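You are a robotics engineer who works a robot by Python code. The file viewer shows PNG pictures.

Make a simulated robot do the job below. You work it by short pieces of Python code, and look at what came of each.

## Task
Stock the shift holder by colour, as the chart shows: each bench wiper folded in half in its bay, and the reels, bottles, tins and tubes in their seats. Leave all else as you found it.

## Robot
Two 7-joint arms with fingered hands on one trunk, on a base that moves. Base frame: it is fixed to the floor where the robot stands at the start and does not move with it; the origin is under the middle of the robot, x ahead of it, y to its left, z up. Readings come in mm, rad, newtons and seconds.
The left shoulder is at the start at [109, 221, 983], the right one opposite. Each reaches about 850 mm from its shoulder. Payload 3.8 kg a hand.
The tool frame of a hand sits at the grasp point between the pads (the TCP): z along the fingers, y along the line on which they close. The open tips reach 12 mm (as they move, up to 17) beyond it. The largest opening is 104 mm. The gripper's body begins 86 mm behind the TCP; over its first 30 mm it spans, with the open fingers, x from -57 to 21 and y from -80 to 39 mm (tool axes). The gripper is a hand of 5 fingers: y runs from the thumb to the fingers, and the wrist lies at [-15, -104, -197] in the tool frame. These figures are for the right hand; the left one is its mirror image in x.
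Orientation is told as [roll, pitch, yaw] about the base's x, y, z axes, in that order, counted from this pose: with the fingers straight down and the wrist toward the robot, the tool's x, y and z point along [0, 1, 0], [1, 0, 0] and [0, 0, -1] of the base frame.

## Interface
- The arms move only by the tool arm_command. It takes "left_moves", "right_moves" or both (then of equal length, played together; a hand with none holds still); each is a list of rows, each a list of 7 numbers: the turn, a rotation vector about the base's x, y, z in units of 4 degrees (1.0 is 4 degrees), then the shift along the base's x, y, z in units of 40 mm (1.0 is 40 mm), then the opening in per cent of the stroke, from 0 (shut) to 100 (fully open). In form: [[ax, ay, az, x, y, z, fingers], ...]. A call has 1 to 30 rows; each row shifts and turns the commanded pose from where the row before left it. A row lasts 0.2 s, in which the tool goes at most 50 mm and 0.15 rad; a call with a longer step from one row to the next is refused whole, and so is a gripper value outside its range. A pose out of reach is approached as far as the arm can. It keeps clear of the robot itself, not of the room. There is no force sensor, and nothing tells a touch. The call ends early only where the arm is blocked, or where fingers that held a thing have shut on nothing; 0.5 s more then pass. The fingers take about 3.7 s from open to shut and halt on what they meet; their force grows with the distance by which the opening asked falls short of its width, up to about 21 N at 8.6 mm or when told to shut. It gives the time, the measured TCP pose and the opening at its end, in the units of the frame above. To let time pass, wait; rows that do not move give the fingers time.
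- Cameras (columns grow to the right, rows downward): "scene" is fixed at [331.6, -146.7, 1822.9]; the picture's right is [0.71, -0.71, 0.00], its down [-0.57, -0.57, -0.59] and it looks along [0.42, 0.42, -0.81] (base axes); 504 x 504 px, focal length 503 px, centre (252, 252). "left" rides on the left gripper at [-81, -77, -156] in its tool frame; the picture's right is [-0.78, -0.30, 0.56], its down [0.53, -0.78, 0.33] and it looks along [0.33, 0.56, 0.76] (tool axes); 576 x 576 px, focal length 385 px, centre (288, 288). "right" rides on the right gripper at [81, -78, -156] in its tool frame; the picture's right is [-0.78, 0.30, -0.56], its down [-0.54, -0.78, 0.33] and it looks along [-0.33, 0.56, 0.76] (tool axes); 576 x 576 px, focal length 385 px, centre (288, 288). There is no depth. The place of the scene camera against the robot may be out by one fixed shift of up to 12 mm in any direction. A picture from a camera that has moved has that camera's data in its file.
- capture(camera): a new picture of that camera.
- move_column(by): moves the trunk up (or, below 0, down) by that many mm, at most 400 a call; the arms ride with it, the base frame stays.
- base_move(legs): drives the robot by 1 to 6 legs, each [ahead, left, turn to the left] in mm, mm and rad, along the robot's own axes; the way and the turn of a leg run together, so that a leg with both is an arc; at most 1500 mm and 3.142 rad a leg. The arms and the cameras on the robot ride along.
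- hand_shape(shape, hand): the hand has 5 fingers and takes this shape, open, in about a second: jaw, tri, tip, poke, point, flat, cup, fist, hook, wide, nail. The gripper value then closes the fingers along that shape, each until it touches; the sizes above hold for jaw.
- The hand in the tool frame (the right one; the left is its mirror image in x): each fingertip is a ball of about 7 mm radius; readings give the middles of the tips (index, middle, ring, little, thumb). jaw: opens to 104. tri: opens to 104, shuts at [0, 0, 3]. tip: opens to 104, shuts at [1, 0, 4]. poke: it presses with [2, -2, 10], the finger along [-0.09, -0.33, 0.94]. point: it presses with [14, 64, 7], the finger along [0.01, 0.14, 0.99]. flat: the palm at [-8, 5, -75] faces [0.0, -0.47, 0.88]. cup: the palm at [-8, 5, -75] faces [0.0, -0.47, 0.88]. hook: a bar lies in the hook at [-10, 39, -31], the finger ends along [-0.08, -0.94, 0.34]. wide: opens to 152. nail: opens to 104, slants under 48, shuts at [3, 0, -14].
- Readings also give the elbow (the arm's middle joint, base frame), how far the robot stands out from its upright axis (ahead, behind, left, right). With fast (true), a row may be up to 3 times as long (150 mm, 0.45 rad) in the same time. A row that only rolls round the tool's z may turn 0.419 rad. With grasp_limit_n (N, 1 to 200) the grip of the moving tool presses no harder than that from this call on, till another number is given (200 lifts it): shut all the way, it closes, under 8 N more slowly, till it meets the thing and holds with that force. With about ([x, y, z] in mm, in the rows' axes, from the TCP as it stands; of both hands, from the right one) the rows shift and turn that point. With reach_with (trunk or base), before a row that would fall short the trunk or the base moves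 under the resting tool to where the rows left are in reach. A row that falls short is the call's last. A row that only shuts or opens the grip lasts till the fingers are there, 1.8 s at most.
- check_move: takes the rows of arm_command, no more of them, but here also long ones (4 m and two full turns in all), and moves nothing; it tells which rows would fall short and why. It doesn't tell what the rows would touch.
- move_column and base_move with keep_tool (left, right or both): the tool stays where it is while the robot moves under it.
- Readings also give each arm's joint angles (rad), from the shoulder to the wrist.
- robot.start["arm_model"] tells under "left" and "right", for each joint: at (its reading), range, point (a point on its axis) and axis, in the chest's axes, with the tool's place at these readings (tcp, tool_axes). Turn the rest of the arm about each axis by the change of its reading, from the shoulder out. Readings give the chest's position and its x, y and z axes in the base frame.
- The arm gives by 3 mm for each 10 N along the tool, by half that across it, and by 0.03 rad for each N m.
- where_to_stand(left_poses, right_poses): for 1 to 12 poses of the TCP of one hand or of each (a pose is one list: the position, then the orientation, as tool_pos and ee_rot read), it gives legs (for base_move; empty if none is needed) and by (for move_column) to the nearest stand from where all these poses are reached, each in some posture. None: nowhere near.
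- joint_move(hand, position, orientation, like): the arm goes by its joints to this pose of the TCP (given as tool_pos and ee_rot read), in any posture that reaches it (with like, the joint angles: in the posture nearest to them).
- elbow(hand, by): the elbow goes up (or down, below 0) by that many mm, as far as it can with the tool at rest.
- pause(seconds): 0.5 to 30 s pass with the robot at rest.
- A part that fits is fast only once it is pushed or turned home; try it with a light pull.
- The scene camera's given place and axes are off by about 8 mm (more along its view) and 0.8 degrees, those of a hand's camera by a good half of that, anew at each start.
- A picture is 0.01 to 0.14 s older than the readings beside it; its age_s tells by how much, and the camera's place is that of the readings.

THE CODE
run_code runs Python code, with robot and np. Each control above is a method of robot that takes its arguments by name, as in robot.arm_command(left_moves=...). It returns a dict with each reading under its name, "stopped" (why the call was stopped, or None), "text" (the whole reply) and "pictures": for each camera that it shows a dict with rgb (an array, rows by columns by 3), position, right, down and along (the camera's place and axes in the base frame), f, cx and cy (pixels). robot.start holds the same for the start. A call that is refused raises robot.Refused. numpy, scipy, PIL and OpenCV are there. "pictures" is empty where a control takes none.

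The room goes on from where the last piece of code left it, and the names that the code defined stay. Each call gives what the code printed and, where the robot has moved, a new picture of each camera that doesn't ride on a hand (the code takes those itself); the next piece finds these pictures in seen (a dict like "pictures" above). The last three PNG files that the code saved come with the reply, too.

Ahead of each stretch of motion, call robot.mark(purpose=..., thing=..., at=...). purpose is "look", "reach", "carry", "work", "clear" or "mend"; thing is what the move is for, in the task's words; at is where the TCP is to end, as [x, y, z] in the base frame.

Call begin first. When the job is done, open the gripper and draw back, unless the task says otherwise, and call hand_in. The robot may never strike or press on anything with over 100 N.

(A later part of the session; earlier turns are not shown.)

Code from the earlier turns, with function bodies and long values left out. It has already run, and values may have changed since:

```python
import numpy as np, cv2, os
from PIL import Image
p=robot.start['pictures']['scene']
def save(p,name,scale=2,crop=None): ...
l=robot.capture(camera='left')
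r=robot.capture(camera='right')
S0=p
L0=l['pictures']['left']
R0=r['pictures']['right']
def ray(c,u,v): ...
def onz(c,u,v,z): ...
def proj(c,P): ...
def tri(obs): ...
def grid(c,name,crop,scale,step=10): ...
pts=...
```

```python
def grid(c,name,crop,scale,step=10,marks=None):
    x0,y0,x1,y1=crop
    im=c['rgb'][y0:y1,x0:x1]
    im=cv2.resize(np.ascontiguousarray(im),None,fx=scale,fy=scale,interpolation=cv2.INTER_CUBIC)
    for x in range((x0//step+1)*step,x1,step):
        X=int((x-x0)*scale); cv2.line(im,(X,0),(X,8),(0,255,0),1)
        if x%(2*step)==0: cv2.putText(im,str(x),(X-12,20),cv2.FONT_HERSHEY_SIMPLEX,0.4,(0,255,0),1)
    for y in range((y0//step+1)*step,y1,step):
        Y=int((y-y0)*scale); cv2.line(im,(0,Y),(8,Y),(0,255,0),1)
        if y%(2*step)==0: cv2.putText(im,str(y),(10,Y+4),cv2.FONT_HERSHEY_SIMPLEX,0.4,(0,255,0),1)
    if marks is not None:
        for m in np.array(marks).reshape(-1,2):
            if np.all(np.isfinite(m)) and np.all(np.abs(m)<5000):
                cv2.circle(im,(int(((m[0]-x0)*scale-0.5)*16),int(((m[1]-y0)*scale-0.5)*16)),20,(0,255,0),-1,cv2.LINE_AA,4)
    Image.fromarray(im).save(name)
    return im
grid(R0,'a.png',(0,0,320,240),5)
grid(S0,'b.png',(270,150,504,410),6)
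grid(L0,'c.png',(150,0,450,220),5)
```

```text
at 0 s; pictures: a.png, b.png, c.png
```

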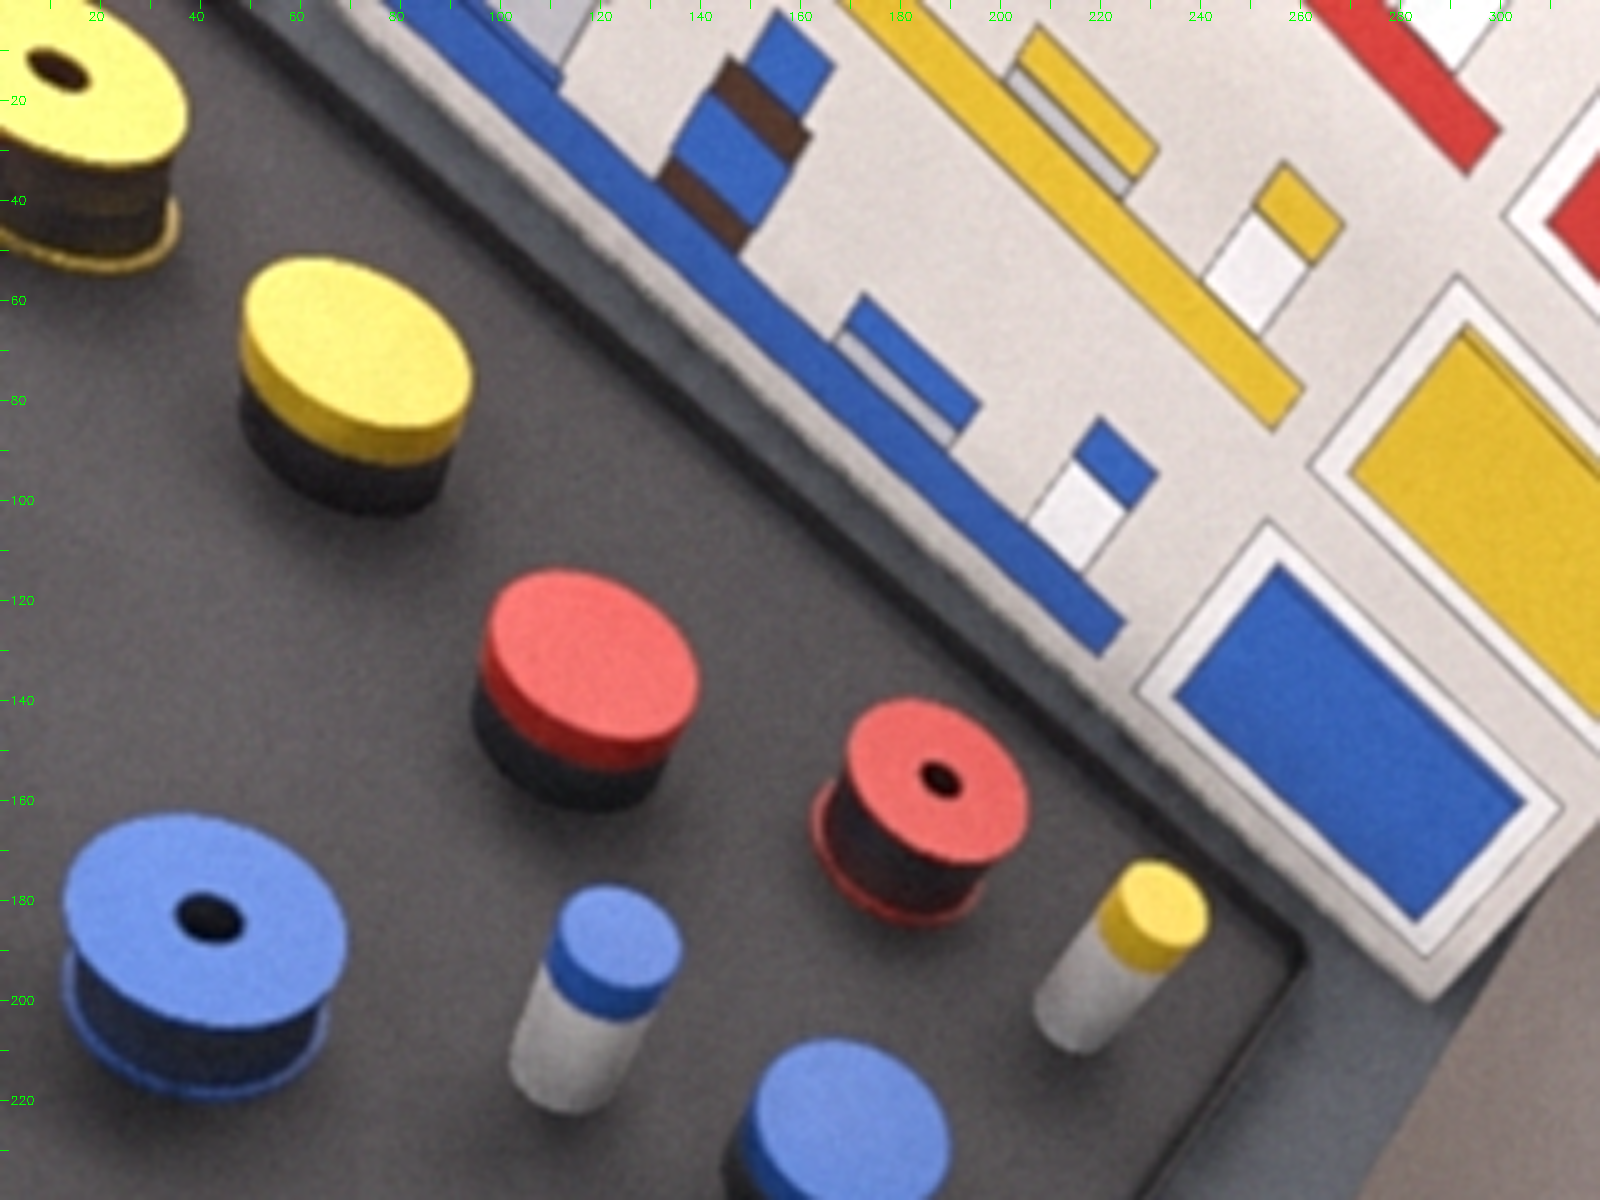

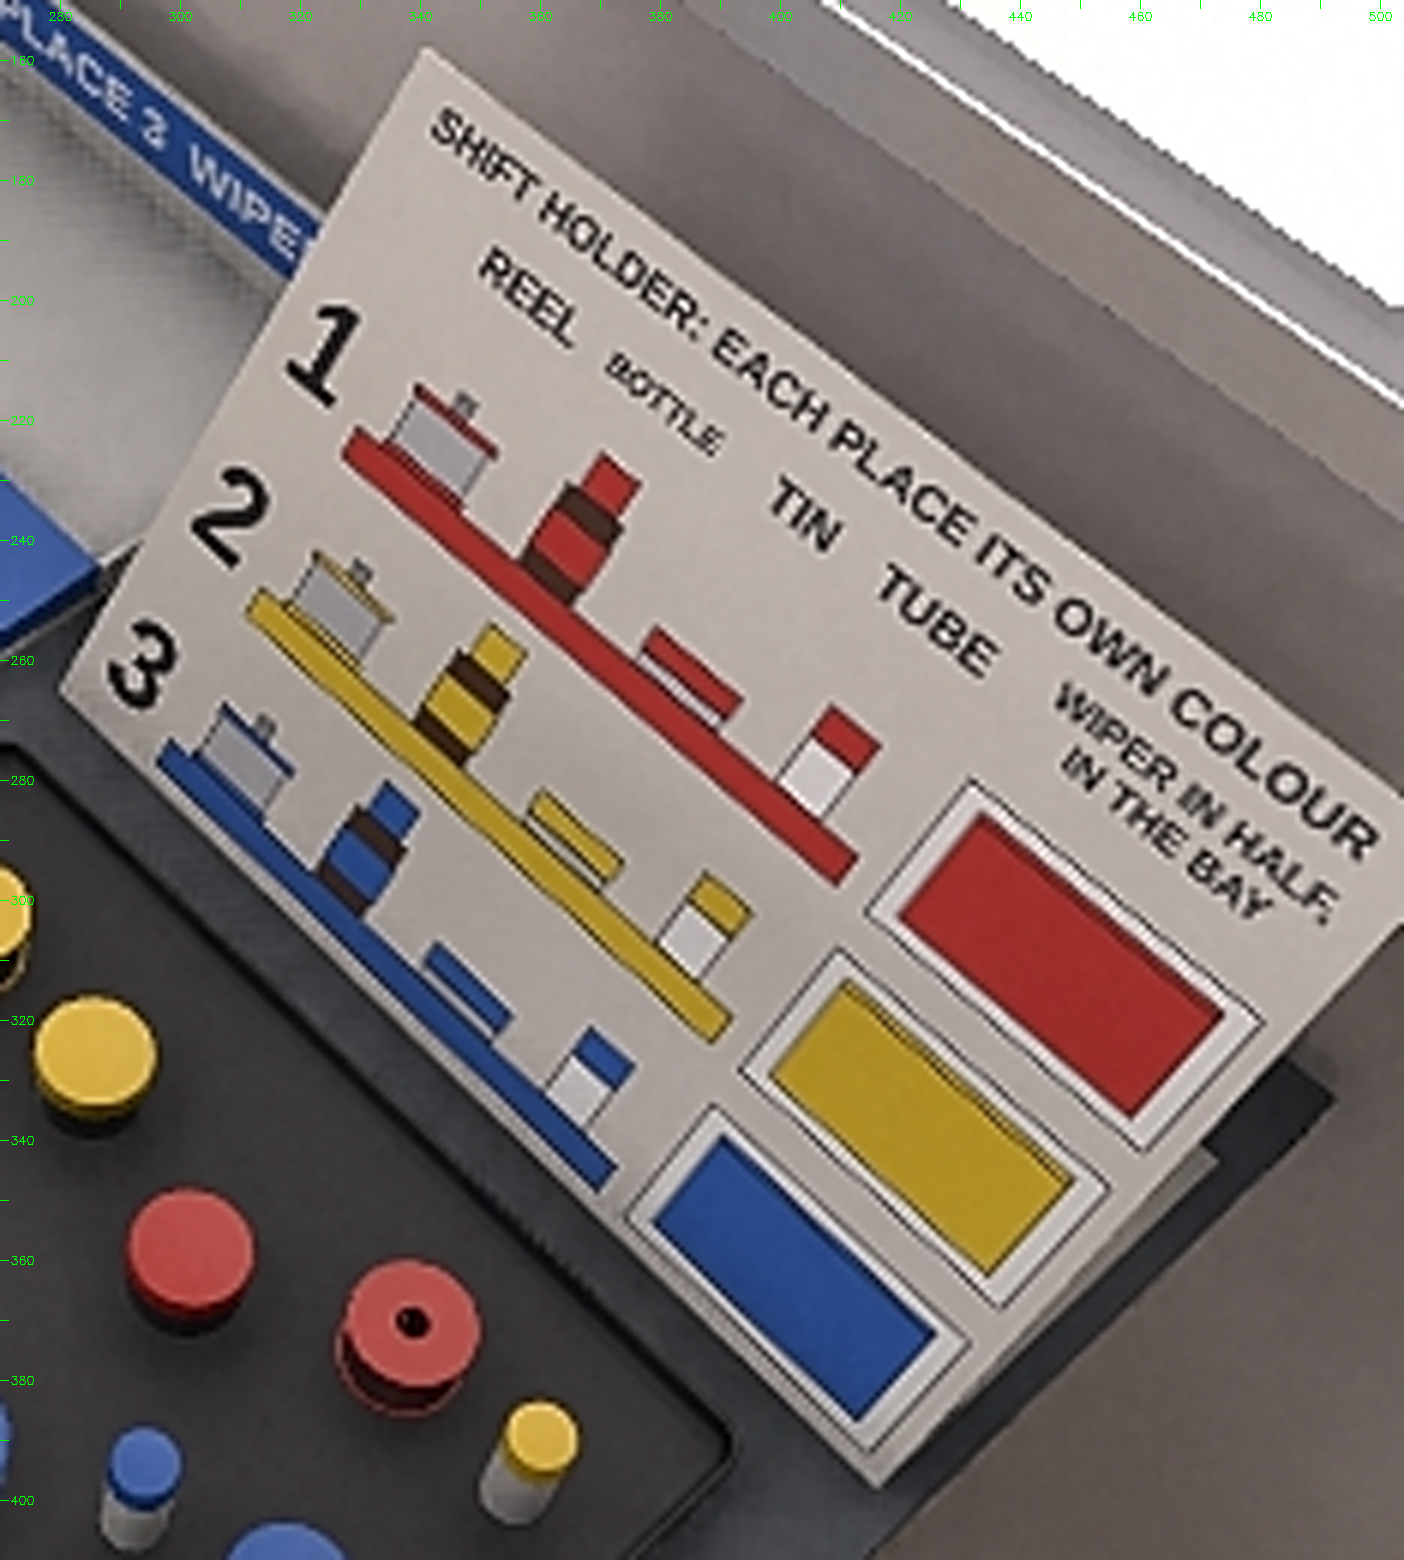

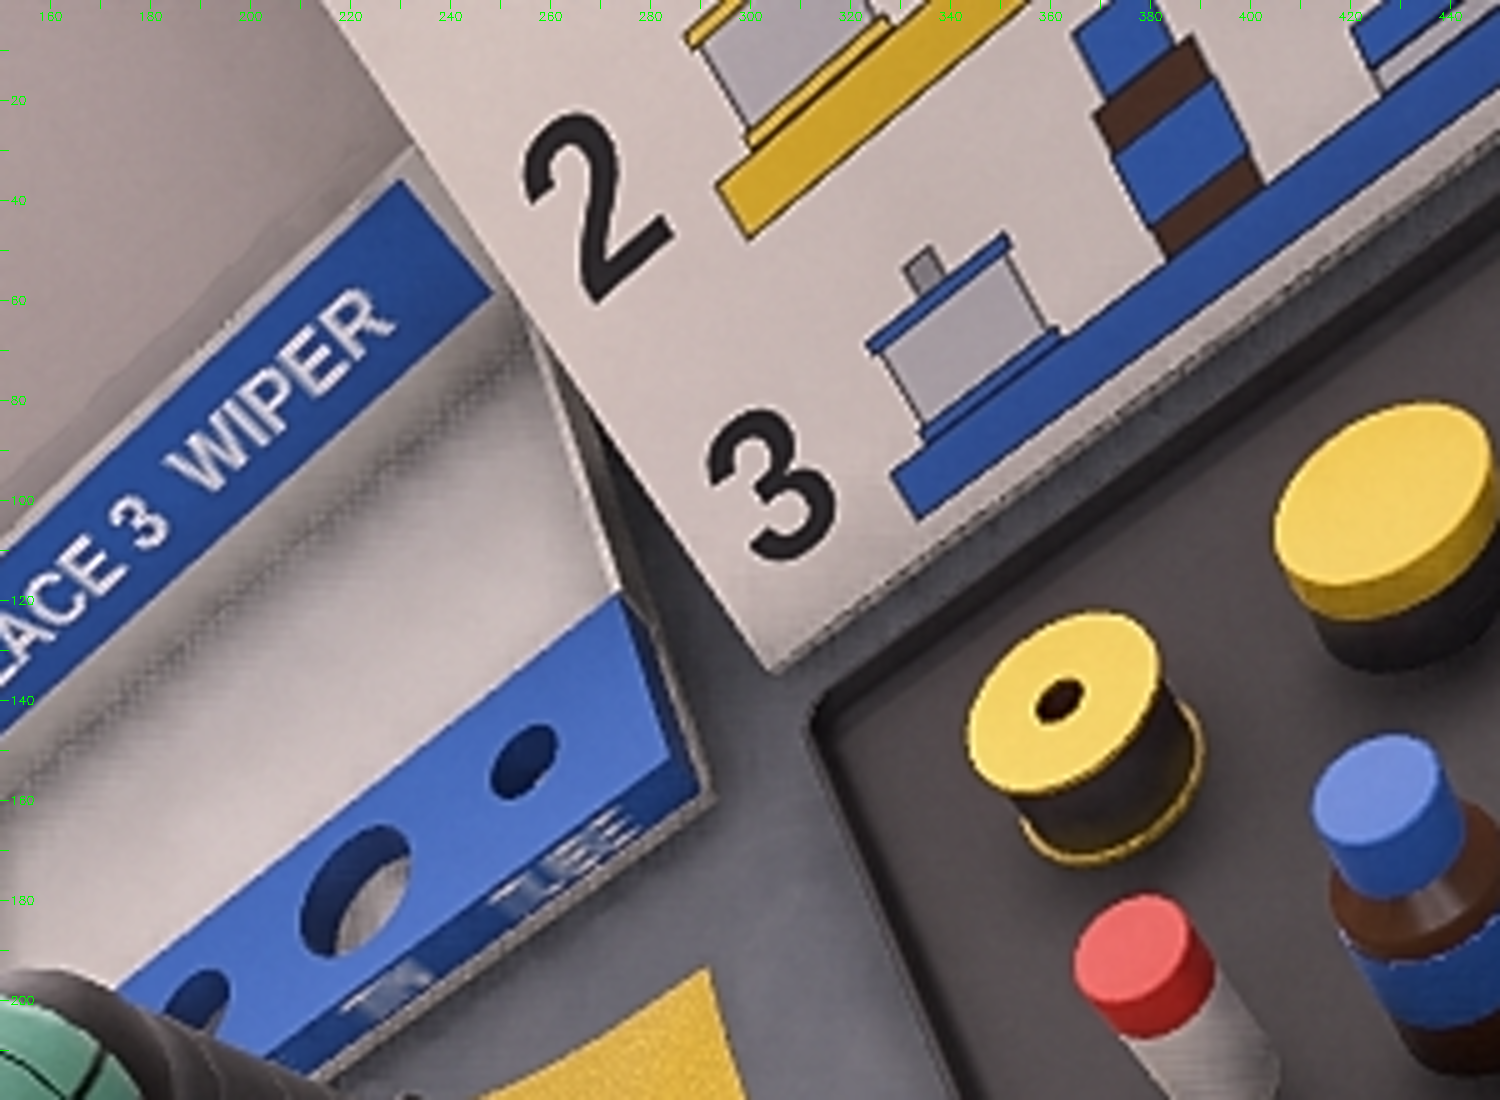

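```python
from scipy.optimize import least_squares
from scipy.spatial.transform import Rotation as Rot
def cv(d,x0,y0,s): return {k:(v[0]/s+x0,v[1]/s+y0) for k,v in d.items()}
oS={}
oS.update(cv(dict(yreel=(630,249),ytin=(755,392),rtin=(851,587),rreel=(1072,661),breel=(602,774),btube=(805,800),ytube=(1202,774),btin=(948,928),rtube=(427,345),bbot=(478,440),ybot=(236,440),rbot=(291,588)),160,260,6))
oS.update(cv(dict(bbBL=(156,761),bbTL=(172,739),bbBR=(600,1193),bbTR=(617,1168),ybBL=(245,611),ybTL=(262,589),ybBR=(713,1044),ybTR=(733,1019),rbBR=(838,886),rbTR=(859,858),
 brTL=(722,1134),brBL=(651,1220),brBR=(856,1421),brTR=(936,1333),yrTL=(847,980),yrBL=(770,1075),rrBL=(899,917),bcTL=(387,781),bcTR=(419,812),btTL=(437,942),btTR=(515,1015),chBL=(59,690),chBR=(877,1487)),270,150,6))
oS.update(cv(dict(h_btube=(1225,1204),h_btin=(1124,1108),bpFR=(1357,1226),bpNR=(1225,1316),ycFR=(1099,1387)),60,40,6))
oS['ycNR']=(452/3,979/3)
oR=cv(dict(yreel=(59,70),ytin=(357,343),rtin=(593,654),rreel=(941,779),breel=(210,917),btube=(620,937),ytube=(1162,904),btin=(852,1125),bbBR=(1099,657),bbTR=(1126,622),ybBR=(1273,431),ybTR=(1305,389),rbBR=(1467,177),rbTR=(1502,129),
 brTL=(1279,563),brBL=(1173,695),brBR=(1416,923),brTR=(1526,801),yrTL=(1467,323),yrBL=(1349,472),rrBL=(1546,223),bcTL=(778,8),bcTR=(835,66),btTL=(864,292),btTR=(982,405),chBR=(1430,1002)),0,0,5)
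oL=cv(dict(yreel=(1059,700),ytin=(1382,493),bbot=(1377,788),rtube=(1132,948),bbTL=(891,476),bbBL=(918,521),ybTL=(716,186),ybBL=(749,240),bcTL=(1073,34),btTL=(1351,31),chBL=(774,672),h_btube=(524,762),h_btin=(355,890),bpFR=(620,592),bpNR=(670,757),ycFR=(709,967)),150,0,5)
oL.update(cv(dict(rtin=(1135,118),ybot=(768,687),rbot=(1007,630),ycNR=(582,1089)),140,20,3))
def adj(c,x,k1=0):
    Rm=Rot.from_rotvec(x[3:6]).as_matrix()
    d=dict(c); d['position']=np.array(c['position'])+x[:3]
    for k in ('right','down','along'): d[k]=Rm@np.array(c[k])
    return d
cams=[S0,L0,R0];obs=[oS,oL,oR]
names=[k for k in oS if sum(k in o for o in obs)>=2]
P0=np.array([tri([(c,*o[k]) for c,o in zip(cams,obs) if k in o])[0] for k in names])
groups=[['yreel','rreel','breel'],['ytin','rtin','btin'],['rtube','btube','ytube'],['bbot','ybot','rbot'],['h_btube','h_btin','bpFR','bpNR'],['ycFR','ycNR'],['chBL','chBR'],['bbBL','bbBR'],['ybBL','ybBR'],['bbTL','bbTR']]
def res(x,full=False):
    cs=[adj(c,x[6*i:6*i+6]) for i,c in enumerate(cams)]
    P=x[18:].reshape(-1,3); r=[]; D={}
    for ci,(c,o) in enumerate(zip(cs,obs)):
        for j,k in enumerate(names):
            if k in o:
                e=proj(c,P[j])-o[k]; r+=list(e/0.4); D[(ci,k)]=np.round(e,1)
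    r+=list(x[0:3]/10)+list(x[3:6]/0.012)
    for i in (1,2): r+=list(x[6*i:6*i+3]/4.5)+list(x[6*i+3:6*i+6]/0.008)
    for g in groups:
        z=P[[names.index(k) for k in g],2]; r+=list((z-z.mean())/0.7)
    if full: return cs,P,D
    return np.array(r)
sol=least_squares(res,np.r_[np.zeros(18),P0.ravel()],x_scale=np.r_[np.tile([1,1,1,.002,.002,.002],3),np.ones(P0.size)])
cs,P,D=res(sol.x,True)
print(sol.cost*2,len(sol.fun)-len(sol.x))
for i in range(3): print(np.round(sol.x[6*i:6*i+3],1),np.round(np.degrees(sol.x[6*i+3:6*i+6]),2))
for j,k in enumerate(names): print(k,np.round(P[j],1),[tuple(D[(c,k)].tolist()) for c in range(3) if (c,k) in D])
```

```text
30.82391847864486 77
[  7.    0.7 -11.6] [-0.79  0.02 -0.54]
[-0.3  4.8 -6.1] [0.09 0.26 0.47]
[-1.1 -4.9  8.5] [ 0.06 -0.45 -0.29]
yreel [766.8 220.1 835.2] [(0.2, -0.0), (0.2, 0.0), (-0.1, -0.2)]
ytin [754.6 147.9 836.3] [(-0.3, -0.1), (0.0, 0.1), (0.2, -0.0)]
rtin [722.3  73.6 836.1] [(-0.3, 0.0), (-0.1, -0.1), (0.1, 0.0)]
rreel [755.8   1.7 835.4] [(0.2, 0.1), (-0.1, -0.0)]
breel [615.1  88.6 835.4] [(0.2, -0.2), (-0.1, 0.1)]
btube [647.8  29.8 858.6] [(0.1, 0.2), (-0.1, -0.1)]
ytube [745.  -56.  858.5] [(-0.1, 0.1), (0.0, -0.1)]
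btin [656.3 -26.3 836.2] [(-0.1, -0.2), (0.0, 0.1)]
rtube [677.3 235.4 858.7] [(0.1, 0.0), (-0.0, 0.1)]
bbot [656.6 189.2 879.5] [(-0.1, -0.1), (0.0, -0.0)]
ybot [598.5 247.1 879.5] [(-0.0, 0.2), (-0.1, -0.0)]
rbot [575.4 194.2 879.6] [(0.1, 0.1), (-0.0, 0.0)]
bbBL [875.9 222.6 813. ] [(0.0, 0.1), (-0.1, -0.0)]
bbTL [882.7 221.7 823.7] [(-0.1, -0.2), (0.1, 0.0)]
bbBR [850.9 -11.2 813.1] [(-0.3, -0.4), (0.2, 0.3)]
bbTR [857.3 -11.7 823.7] [(-0.1, -0.2), (0.1, 0.1)]
ybBL [914.6 218.4 878.8] [(0.2, 0.4), (-0.2, 0.0)]
ybTL [920.5 217.4 890.9] [(-0.1, -0.2), (0.1, -0.0)]
ybBR [889.4 -15.2 878.8] [(0.0, -0.0), (-0.0, 0.0)]
ybTR [895. -16. 891.] [(-0.1, -0.1), (0.0, 0.0)]
rbBR [927.9 -19.5 945.1] [(-0.1, -0.1), (0.0, 0.0)]
rbTR [933.7 -20.  957. ] [(-0.1, -0.1), (0.1, 0.1)]
brTL [874.4 -35.5 859.1] [(0.1, 0.2), (-0.1, -0.1)]
brBL [851.9 -32.5 818.5] [(0.2, 0.2), (-0.1, -0.1)]
brBR [ 841.8 -125.5  817.6] [(-0.0, -0.0), (0.0, 0.0)]
brTR [ 865.2 -128.2  858.7] [(-0.0, -0.0), (0.0, 0.0)]
yrTL [913.2 -39.6 925.1] [(0.0, 0.0), (-0.0, -0.0)]
yrBL [890.  -36.9 884.4] [(0.0, 0.1), (-0.0, -0.0)]
rrBL [928.5 -41.4 950.5] [(-0.0, -0.0), (0.0, 0.0)]
bcTL [900.2 135.9 868.9] [(0.1, -0.2), (0.1, 0.0), (-0.1, -0.0)]
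bcTR [897.3 118.4 869.1] [(0.1, 0.1), (-0.1, -0.0)]
btTL [877.4  87.8 836.9] [(0.1, -0.1), (0.0, -0.1), (-0.2, 0.1)]
btTR [873.2  49.1 836.8] [(-0.1, -0.1), (0.1, 0.1)]
chBL [878.2 275.  804.3] [(0.3, 0.4), (-0.3, 0.1)]
chBR [ 833.6 -143.6  804.1] [(-0.1, 0.2), (0.1, -0.2)]
h_btube [893.9 344.3 823.9] [(-0.1, 0.0), (-0.0, -0.0)]
h_btin [900.7 408.6 824. ] [(0.1, -0.0), (0.0, 0.1)]
bpFR [923.8 298.  824. ] [(0.1, 0.1), (-0.0, 0.1)]
bpNR [853.7 306.1 823.8] [(-0.1, -0.1), (0.0, -0.1)]
ycFR [804.3 327.  802.9] [(0.1, 0.0), (-0.0, 0.0)]
ycNR [555.4 370.  802.8] [(-0.3, -0.1), (0.1, -0.1)]
at 0 s; pictures: none, as the robot has not moved
```

```python
xS=sol.x[:6].copy(); xL=sol.x[6:12].copy(); xR=sol.x[12:18].copy()
Sc=cs[0]; Lc0=cs[1]; Rc0=cs[2]
PT={k:P[j] for j,k in enumerate(names)}
def topview(c,z,xr,yr,s=1.0,name=None,step=50,marks=None,rgb=None):
    # picture: up = +x, left = +y
    xs=np.arange(xr[1],xr[0],-1/s)-0.5/s; ys=np.arange(yr[1],yr[0],-1/s)-0.5/s
    X,Y=np.meshgrid(xs,ys,indexing='ij')
    uv=proj(c,np.c_[X.ravel(),Y.ravel(),np.full(X.size,z)])
    im=cv2.remap(np.ascontiguousarray(c['rgb'] if rgb is None else rgb),(uv[:,0]-0.5).reshape(X.shape).astype('f4'),(uv[:,1]-0.5).reshape(X.shape).astype('f4'),cv2.INTER_CUBIC)
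    raw=im.copy()
    if name:
        for x in range((int(xr[0])//step+1)*step,int(xr[1]),step):
            v=int((xr[1]-x)*s); cv2.putText(im,str(x),(2,v+4),cv2.FONT_HERSHEY_SIMPLEX,0.4,(0,255,0),1)
            for y in range((int(yr[0])//step+1)*step,int(yr[1]),step):
                u=int((yr[1]-y)*s); cv2.circle(im,(u,v),1,(0,255,0),-1)
        for y in range((int(yr[0])//step+1)*step,int(yr[1]),step):
            u=int((yr[1]-y)*s); cv2.putText(im,str(y),(u-12,12),cv2.FONT_HERSHEY_SIMPLEX,0.4,(0,255,0),1)
        if marks is not None:
            for m in marks: cv2.circle(im,(int((yr[1]-m[1])*s),int((xr[1]-m[0])*s)),2,(255,0,255),-1)
        Image.fromarray(im).save(name)
    return raw
topview(Sc,802.5,(450,1300),(-250,1400),1.0,'top.png')
A=lambda X,Y:(X/6+60,Y/6+40)
for k,(X,Y) in dict(r_pin=(242,263),r_bot=(316,330),r_tin=(384,399),r_tube=(453,464),y_pin=(553,557),y_bot=(637,639),y_tin=(719,720),y_tube=(802,799),b_pin=(921,914),b_bot=(1023,1009),b_tin=(1124,1108),b_tube=(1225,1204),
  rNL=(139,251),rFL=(258,198),yNL=(438,540),yFL=(563,480),bNL=(792,890),bFL=(925,816),bNR=(1225,1316),bFR=(1357,1226),back0=(518,90),back1=(831,352),back2=(1203,660)).items():
    print(k,np.round(onz(Sc,*A(X,Y),824),1))
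for k,(u,v) in dict(yFL=A(765,1000),yFR=A(1099,1387),yNL=A(231,1276),yNR=(452/3,979/3),rFL=A(374,635),rFR=A(685,930),rNR=A(189,1226),rNL=(130/3,565/3),bFL=A(86,334),bFR=A(340,585),bNR=(110/3,531/3)).items():
    print(k,np.round(onz(Sc,u,v,803),1))
```

```text
r_pin [ 976.5 1137.1  824. ]
r_bot [ 970.6 1064.5  824. ]
r_tin [961.8 995.6 824. ]
r_tube [955.5 931.5 824. ]
y_pin [947.4 843.3 824. ]
y_bot [939.2 770.7 824. ]
y_tin [931.2 702.4 824. ]
y_tube [924.6 637.6 824. ]
b_pin [914.9 548.5 824. ]
b_bot [908.5 477.6 824. ]
b_tin [900.5 408.7 824. ]
b_tube [894.  344.2 824. ]
rNL [ 944.2 1183.7  824. ]
rFL [1015.8 1177.5  824. ]
yNL [915.8 892.1 824. ]
yFL [986.4 883.8 824. ]
bNL [884.5 599.1 824. ]
bFL [956.6 590.6 824. ]
bNR [853.8 305.7 824. ]
bFR [923.8 298.4 824. ]
back0 [1176.7 1157.4  824. ]
back1 [1146.5  864.5  824. ]
back2 [1118.   572.1  824. ]
yFL [844.4 574.6 803. ]
yFR [804.2 327.2 803. ]
yNL [592.6 617.3 803. ]
yNR [555.6 369.3 803. ]
rFL [864.3 881.6 803. ]
rFR [846.4 630.6 803. ]
rNR [595.3 650.5 803. ]
rNL [613.5 898.  803. ]
bFL [ 896.8 1172.3  803. ]
bFR [874.1 921.8 803. ]
bNR [623.5 947.3 803. ]
at 0 s; pictures: top.png
```

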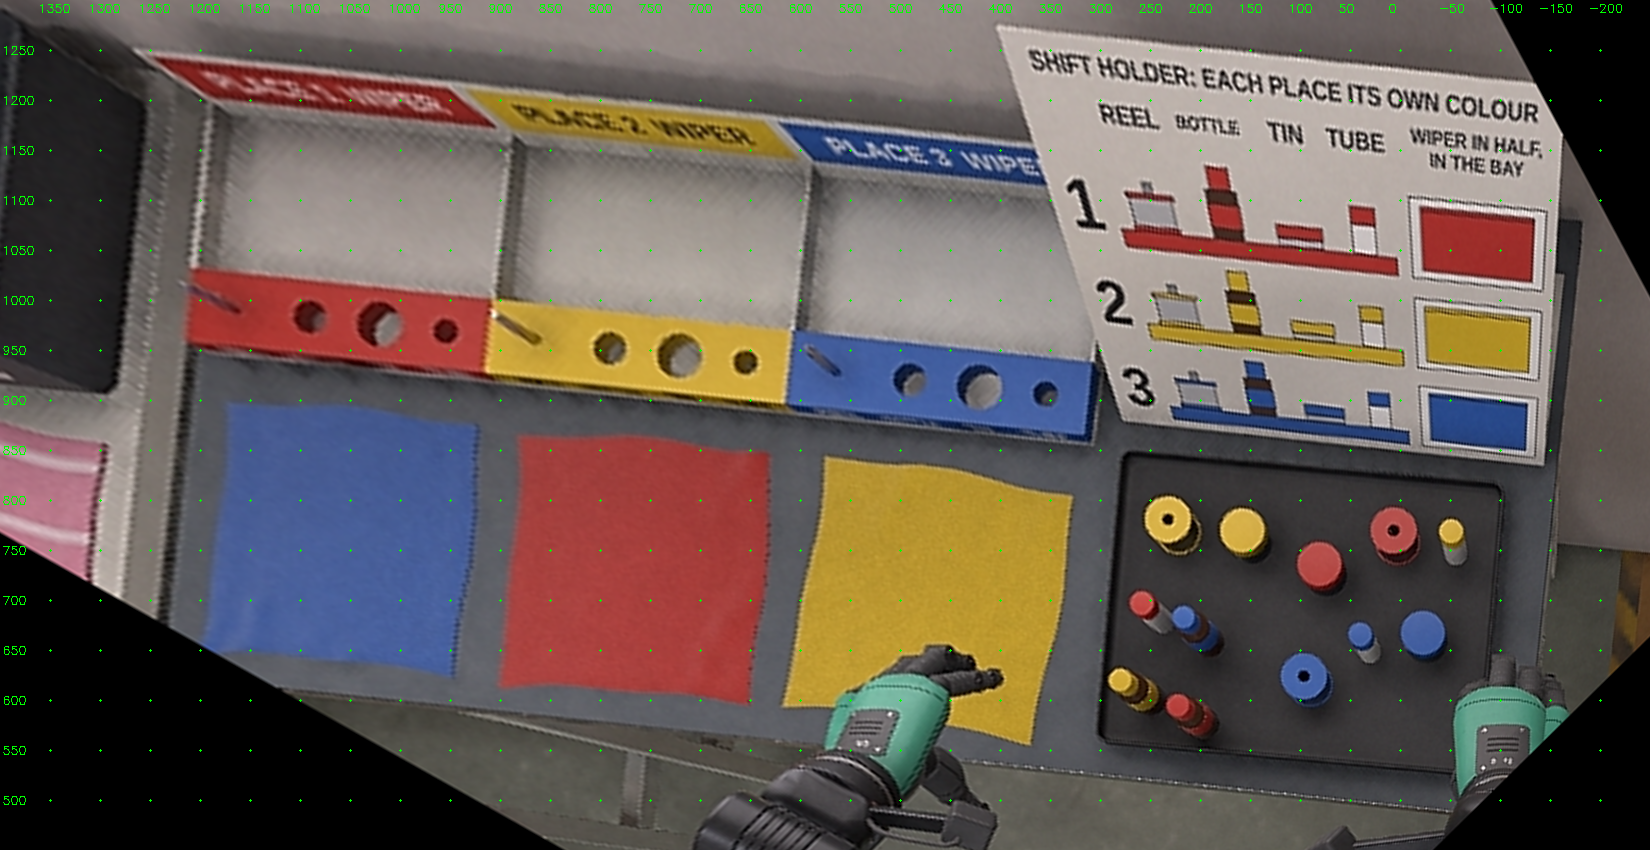

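```python
TH=np.arctan2(-(976.5-894.0),(1137.1-344.2))
print(TH,np.degrees(TH))
Rb=Rot.from_euler('z',TH).as_matrix()
def W(p): return Rb@np.array(p,float)     # bench -> world
def B(p): return Rb.T@np.array(p,float)
R00=np.array([[0,1,0],[1,0,0],[0,0,-1.]])
def Rrpy(e): return Rot.from_euler('xyz',e).as_matrix()@R00
def rpy(R): return Rot.from_matrix(R@R00.T).as_euler('xyz')
def Rt(yaw=0,fw=0,roll=0):  # bench-relative, degrees; fw: fingers lean forward
    return Rb@Rrpy(np.radians([roll,-fw,yaw]))
AM=robot.start['arm_model']
def fk(h,q):
    m=AM[h]; R=np.eye(3); t=np.zeros(3); pts=[]
    for i in range(7):
        pnt=np.array(m['point'][i]); pts.append(R@pnt+t)
        Ri=Rot.from_rotvec(np.array(m['axis'][i])/np.linalg.norm(m['axis'][i])*(q[i]-m['at'][i])).as_matrix()
        t=t+R@(pnt-Ri@pnt); R=R@Ri
    return R@np.array(m['tcp'])+t, R@np.array(m['tool_axes']).T, pts
def ik(h,p,R,q0,chest,w=0.5):
    cp,cR=chest; pc=cR.T@(p-cp); Rc=cR.T@R
    lo,hi=np.array(AM[h]['range']).T
    def f(q):
        a,b,_=fk(h,q)
        return np.r_[a-pc,300*Rot.from_matrix(b@Rc.T).as_rotvec(),w*(q-q0)]
    s=least_squares(f,np.clip(q0,lo+.03,hi-.03),bounds=(lo+.02,hi-.02))
    pts=fk(h,s.x)[2]
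    return s.x,np.linalg.norm(s.fun[:6]),cp+cR@pts[3]
def chest_at(a,b,dth=0):
    Rz=Rb@Rot.from_euler('z',dth).as_matrix()
    return W([a,b,0])+Rz@np.array([71.7,0,997.1]), Rz@np.array(robot.start['chest axes']).T
qL=np.array(AM['left']['at']);qR=np.array(AM['right']['at'])
np.set_printoptions(suppress=True,precision=2,linewidth=160)
for ba in (150,200):
  print('base',ba)
  for h,s,q0 in (('left',1,qL),('right',-1,qR)):
    for a,z,fw in ((647,900,0),(647,810,0),(647,1010,0),(1030,1010,25),(1030,930,25),(915,825,25),(915,825,0),(853,835,0)):
        q,e,el=ik(h,W([a,540+s*110,z]),Rt(0,fw),q0,chest_at(ba,540)); q0=q
        print(h,a,z,fw,q,round(e,1),B(el).round())
def pose(a,b,z,R): return list(W([a,b,z]))+list(rpy(R))
for fw in (0,25):
  ws=robot.where_to_stand(left_poses=[pose(647,650,810,Rt()),pose(1030,650,930,Rt(0,fw)),pose(915,650,825,Rt(0,fw))],right_poses=[pose(647,430,810,Rt()),pose(1030,430,930,Rt(0,fw)),pose(915,430,825,Rt(0,fw))])
  print(ws['text'] if ws else ws)
```

```text
-0.10367537136081166 -5.940161218425994
base 150
left 647 900 0 [ 1.82  0.84 -1.07  2.26  1.13 -1.78  1.24] 0.0 [472. 962. 974.]
left 647 810 0 [ 1.65  0.91 -1.21  2.33  0.91 -1.63  1.3 ] 0.0 [455. 975. 938.]
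left 647 1010 0 [ 2.04  0.72 -0.96  2.05  1.31 -1.95  1.16] 0.0 [ 491.  935. 1026.]
left 1030 1010 25 [ 2.14 -0.01 -1.25  0.3   0.97 -0.84  0.39] 0.0 [ 542.  731. 1055.]
left 1030 930 25 [ 1.98  0.18 -1.32  0.65  0.82 -0.82  0.65] 0.0 [ 551.  784. 1006.]
left 915 825 25 [ 1.72  0.61 -1.36  1.53  0.47 -1.04  1.13] 0.0 [511. 904. 937.]
left 915 825 0 [ 1.81  0.38 -1.23  1.09  0.93 -1.27  0.69] 0.0 [540. 842. 960.]
left 853 835 0 [ 1.77  0.55 -1.22  1.46  0.92 -1.4   0.85] 0.0 [521. 890. 954.]
right 647 900 0 [ 2.3   0.93 -1.56  2.26 -1.83  1.51 -1.8 ] 0.0 [ 444.  103. 1056.]
right 647 810 0 [ 2.15  0.94 -1.71  2.33 -2.09  1.41 -1.69] 0.0 [ 450.   99. 1022.]
right 647 1010 0 [ 2.44  0.84 -1.41  2.05 -1.62  1.67 -1.94] 0.0 [ 445.  121. 1095.]
right 1030 1010 25 [ 2.2  -0.   -1.59  0.29 -1.85  0.8  -2.73] 0.1 [ 541.  349. 1060.]
right 1030 930 25 [ 2.11  0.18 -1.69  0.65 -2.03  0.73 -2.4 ] 0.0 [ 547.  294. 1032.]
right 915 825 25 [ 1.98  0.61 -1.71  1.53 -2.56  0.94 -1.81] 0.0 [514. 175. 993.]
right 915 825 0 [ 1.97  0.4  -1.52  1.09 -2.    1.16 -2.38] 0.0 [539. 231. 996.]
right 853 835 0 [ 1.99  0.59 -1.52  1.46 -2.04  1.26 -2.2 ] 0.0 [ 518.  182. 1001.]
base 200
left 647 900 0 [ 1.83  0.89 -1.04  2.42  1.21 -1.84  1.36] 0.0 [514. 971. 979.]
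left 647 810 0 [ 1.65  0.95 -1.21  2.49  0.93 -1.7   1.4 ] 1.7 [496. 983. 941.]
left 647 1010 0 [ 2.09  0.77 -0.94  2.19  1.43 -1.99  1.29] 0.0 [ 530.  946. 1037.]
left 1030 1010 25 [ 2.08  0.34 -1.3   0.99  0.84 -1.05  0.72] 0.0 [ 589.  831. 1035.]
left 1030 930 25 [ 1.95  0.41 -1.35  1.12  0.73 -0.98  0.86] 0.0 [588. 850. 996.]
left 915 825 25 [ 1.73  0.72 -1.41  1.77  0.45 -1.14  1.24] 0.0 [544. 932. 942.]
left 915 825 0 [ 1.81  0.53 -1.28  1.4   0.95 -1.34  0.85] 0.0 [574. 885. 960.]
left 853 835 0 [ 1.79  0.67 -1.27  1.71  0.96 -1.44  0.98] 0.0 [554. 921. 960.]
right 647 900 0 [ 2.34  0.98 -1.53  2.42 -1.77  1.57 -1.7 ] 0.0 [ 481.   94. 1059.]
right 647 810 0 [ 2.05  0.99 -1.59  2.49 -2.11  1.53 -1.63] 1.6 [ 492.   91. 1005.]
right 647 1010 0 [ 2.38  0.87 -1.25  2.19 -1.57  1.79 -1.84] 0.0 [ 494.  114. 1083.]
right 1030 1010 25 [ 2.21  0.35 -1.55  0.98 -2.12  0.96 -2.34] 0.0 [ 582.  246. 1063.]
right 1030 930 25 [ 2.1   0.42 -1.61  1.12 -2.26  0.89 -2.17] 0.0 [ 584.  227. 1030.]
right 915 825 25 [ 1.95  0.72 -1.66  1.77 -2.63  1.07 -1.76] 0.0 [547. 147. 986.]
right 915 825 0 [ 1.96  0.56 -1.51  1.4  -2.05  1.23 -2.23] 0.0 [572. 190. 995.]
right 853 835 0 [ 1.98  0.7  -1.5   1.71 -2.07  1.33 -2.09] 0.0 [551. 154. 999.]
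legs: None
by: None
legs: [[375.0, 225.0, 0.0]]
by: 100.0
at 0 s; pictures: scene
```

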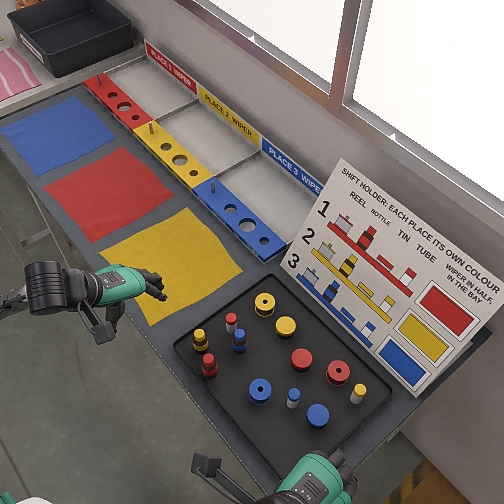

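```python
ST=robot.start; LOG=[]
def upd(r):
    global ST
    if r.get('left_tool_pos') is not None: ST=r; LOG.append({k:v for k,v in r.items() if k not in('pictures','text')})
    if r.get('stopped'): print('STOPPED',r['stopped'])
    return r
def tp(h): return np.array(ST[h+'_tool_pos'],float)
def tR(h): return Rrpy(ST[h+'_ee_rot'])
def show():
    x,y,t=ST['robot x, y, heading']; print('t',ST['time'],'base',B([x,y,0])[:2],round(np.degrees(t-TH),2))
    for h in('left','right'):
        print(h,B(tp(h)),np.degrees(rpy(Rb.T@tR(h))),'w',ST[h+'_width'],'q',np.array(ST[h+'_joint angles']),'el',B(ST[h+'_elbow']).round())
def base_to(a,b,dth=0,**kw):
    x,y,t=ST['robot x, y, heading']; g=W([a,b,0]); d=Rot.from_euler('z',-t).as_matrix()@(g-[x,y,0]); th=TH+dth-t
    V=np.eye(2) if abs(th)<1e-6 else np.array([[np.sin(th),-(1-np.cos(th))],[1-np.cos(th),np.sin(th)]])/th
    v=np.linalg.solve(V,d[:2])
    return upd(robot.base_move(legs=[[float(v[0]),float(v[1]),float(th)]],**kw))
robot.mark(purpose='reach',thing='yellow wiper',at=[float(v) for v in W([650,650,1000])])
r=base_to(160,540)
print(r['text']); show()
```

```text
time: 3.6
left_tool_pos: [754.4, 771.4, 998.6]
left_ee_rot: [0.0, 0.0, -0.112]
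left_width: 103.7
left_shape: jaw
left_fingertips: [[-6.3, 57.7, 3.5], [10.7, 58.2, 3.3], [27.4, 60.6, -0.6], [43.1, 57.2, -18.7], [0.1, -59.5, 2.7]]
left_joint angles: [1.878, 1.29, -0.829, 2.032, 1.44, -1.707, 0.66]
left_elbow: [477.1, 994.0, 998.0]
right_tool_pos: [685.7, 374.3, 1041.4]
right_ee_rot: [0.0, 0.007, -0.099]
right_width: 103.7
right_shape: jaw
right_fingertips: [[6.1, 58.2, 3.5], [-10.7, 59.0, 3.6], [-28.1, 59.0, -0.2], [-43.3, 57.3, -19.1], [-0.2, -58.6, 2.0]]
right_joint angles: [2.515, 0.784, -1.386, 1.988, -1.543, 1.717, -1.944]
right_elbow: [465.0, 88.1, 1114.0]
trunk travel left (down, up): [-86.0, 370.0]
robot x, y, heading: [216.7, 525.8, -0.101]
stands out: [590.0, 340.0, 570.0, 470.0]
chest position: [285.4, 516.7, 997.1]
chest axes: [[0.9317, -0.0993, -0.3493], [0.1058, 0.9944, -0.0005], [0.3474, -0.0365, 0.937]]
t 3.6 base [161.12 545.4 ] 0.15
left [670.52 845.33 998.6 ] [ 0.    0.   -0.48] w 103.7 q [ 1.88  1.29 -0.83  2.03  1.44 -1.71  0.66] el [ 372. 1038.  998.]
right [ 643.28  443.25 1041.4 ] [0.   0.4  0.27] w 103.7 q [ 2.52  0.78 -1.39  1.99 -1.54  1.72 -1.94] el [ 453.  136. 1114.]
at 4 s; pictures: scene
```

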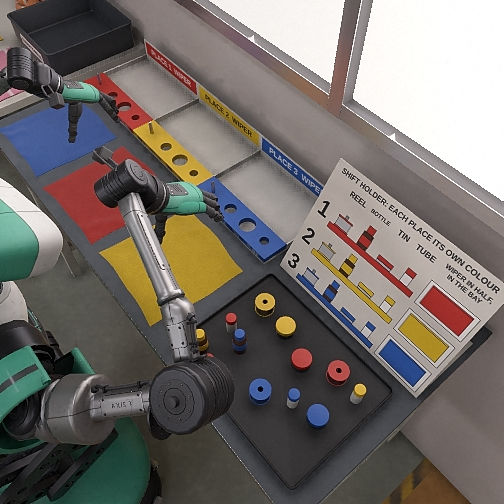

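```python
VIEWS={}
def cap(h,tag=None):
    r=robot.capture(camera=h); c=dict(r['pictures'][h]); c['cam']=h
    if h!='scene': c['tp']=tp(h); c['tR']=tR(h); c['tips']=np.array(ST[h+'_fingertips']); c['base']=ST['robot x, y, heading']; c['q']=ST[h+'_joint angles']
    if tag: VIEWS[tag]=c
    return c
S1=seen['scene']
L1=cap('left','L1');R1=cap('right','R1')
def tipsW(c): return c['tp']+c['tips']@c['tR'].T
grid(L1,'a.png',(0,0,576,576),2.5,20,proj(L1,tipsW(L1)))
grid(R1,'b.png',(0,0,576,576),2.5,20,proj(R1,tipsW(R1)))
S1c=adj(S1,xS)
grid(S1,'c.png',(0,30,260,290),5,10,proj(S1c,np.r_[tipsW(L1),tipsW(R1)]))
for c in (L1,R1):
    print(c['tR'].T@(c['position']-c['tp']), c['tR'].T@c['right'], c['tR'].T@c['down'],c['tR'].T@c['along'])
```

```text
[ -81.19  -77.71 -155.3 ] [-0.78 -0.3   0.56] [ 0.54 -0.78  0.33] [0.34 0.56 0.76]
[  81.94  -77.56 -154.56] [-0.78  0.29 -0.56] [-0.53 -0.78  0.33] [-0.34  0.56  0.76]
at 4 s; pictures: a.png, b.png, c.png
```

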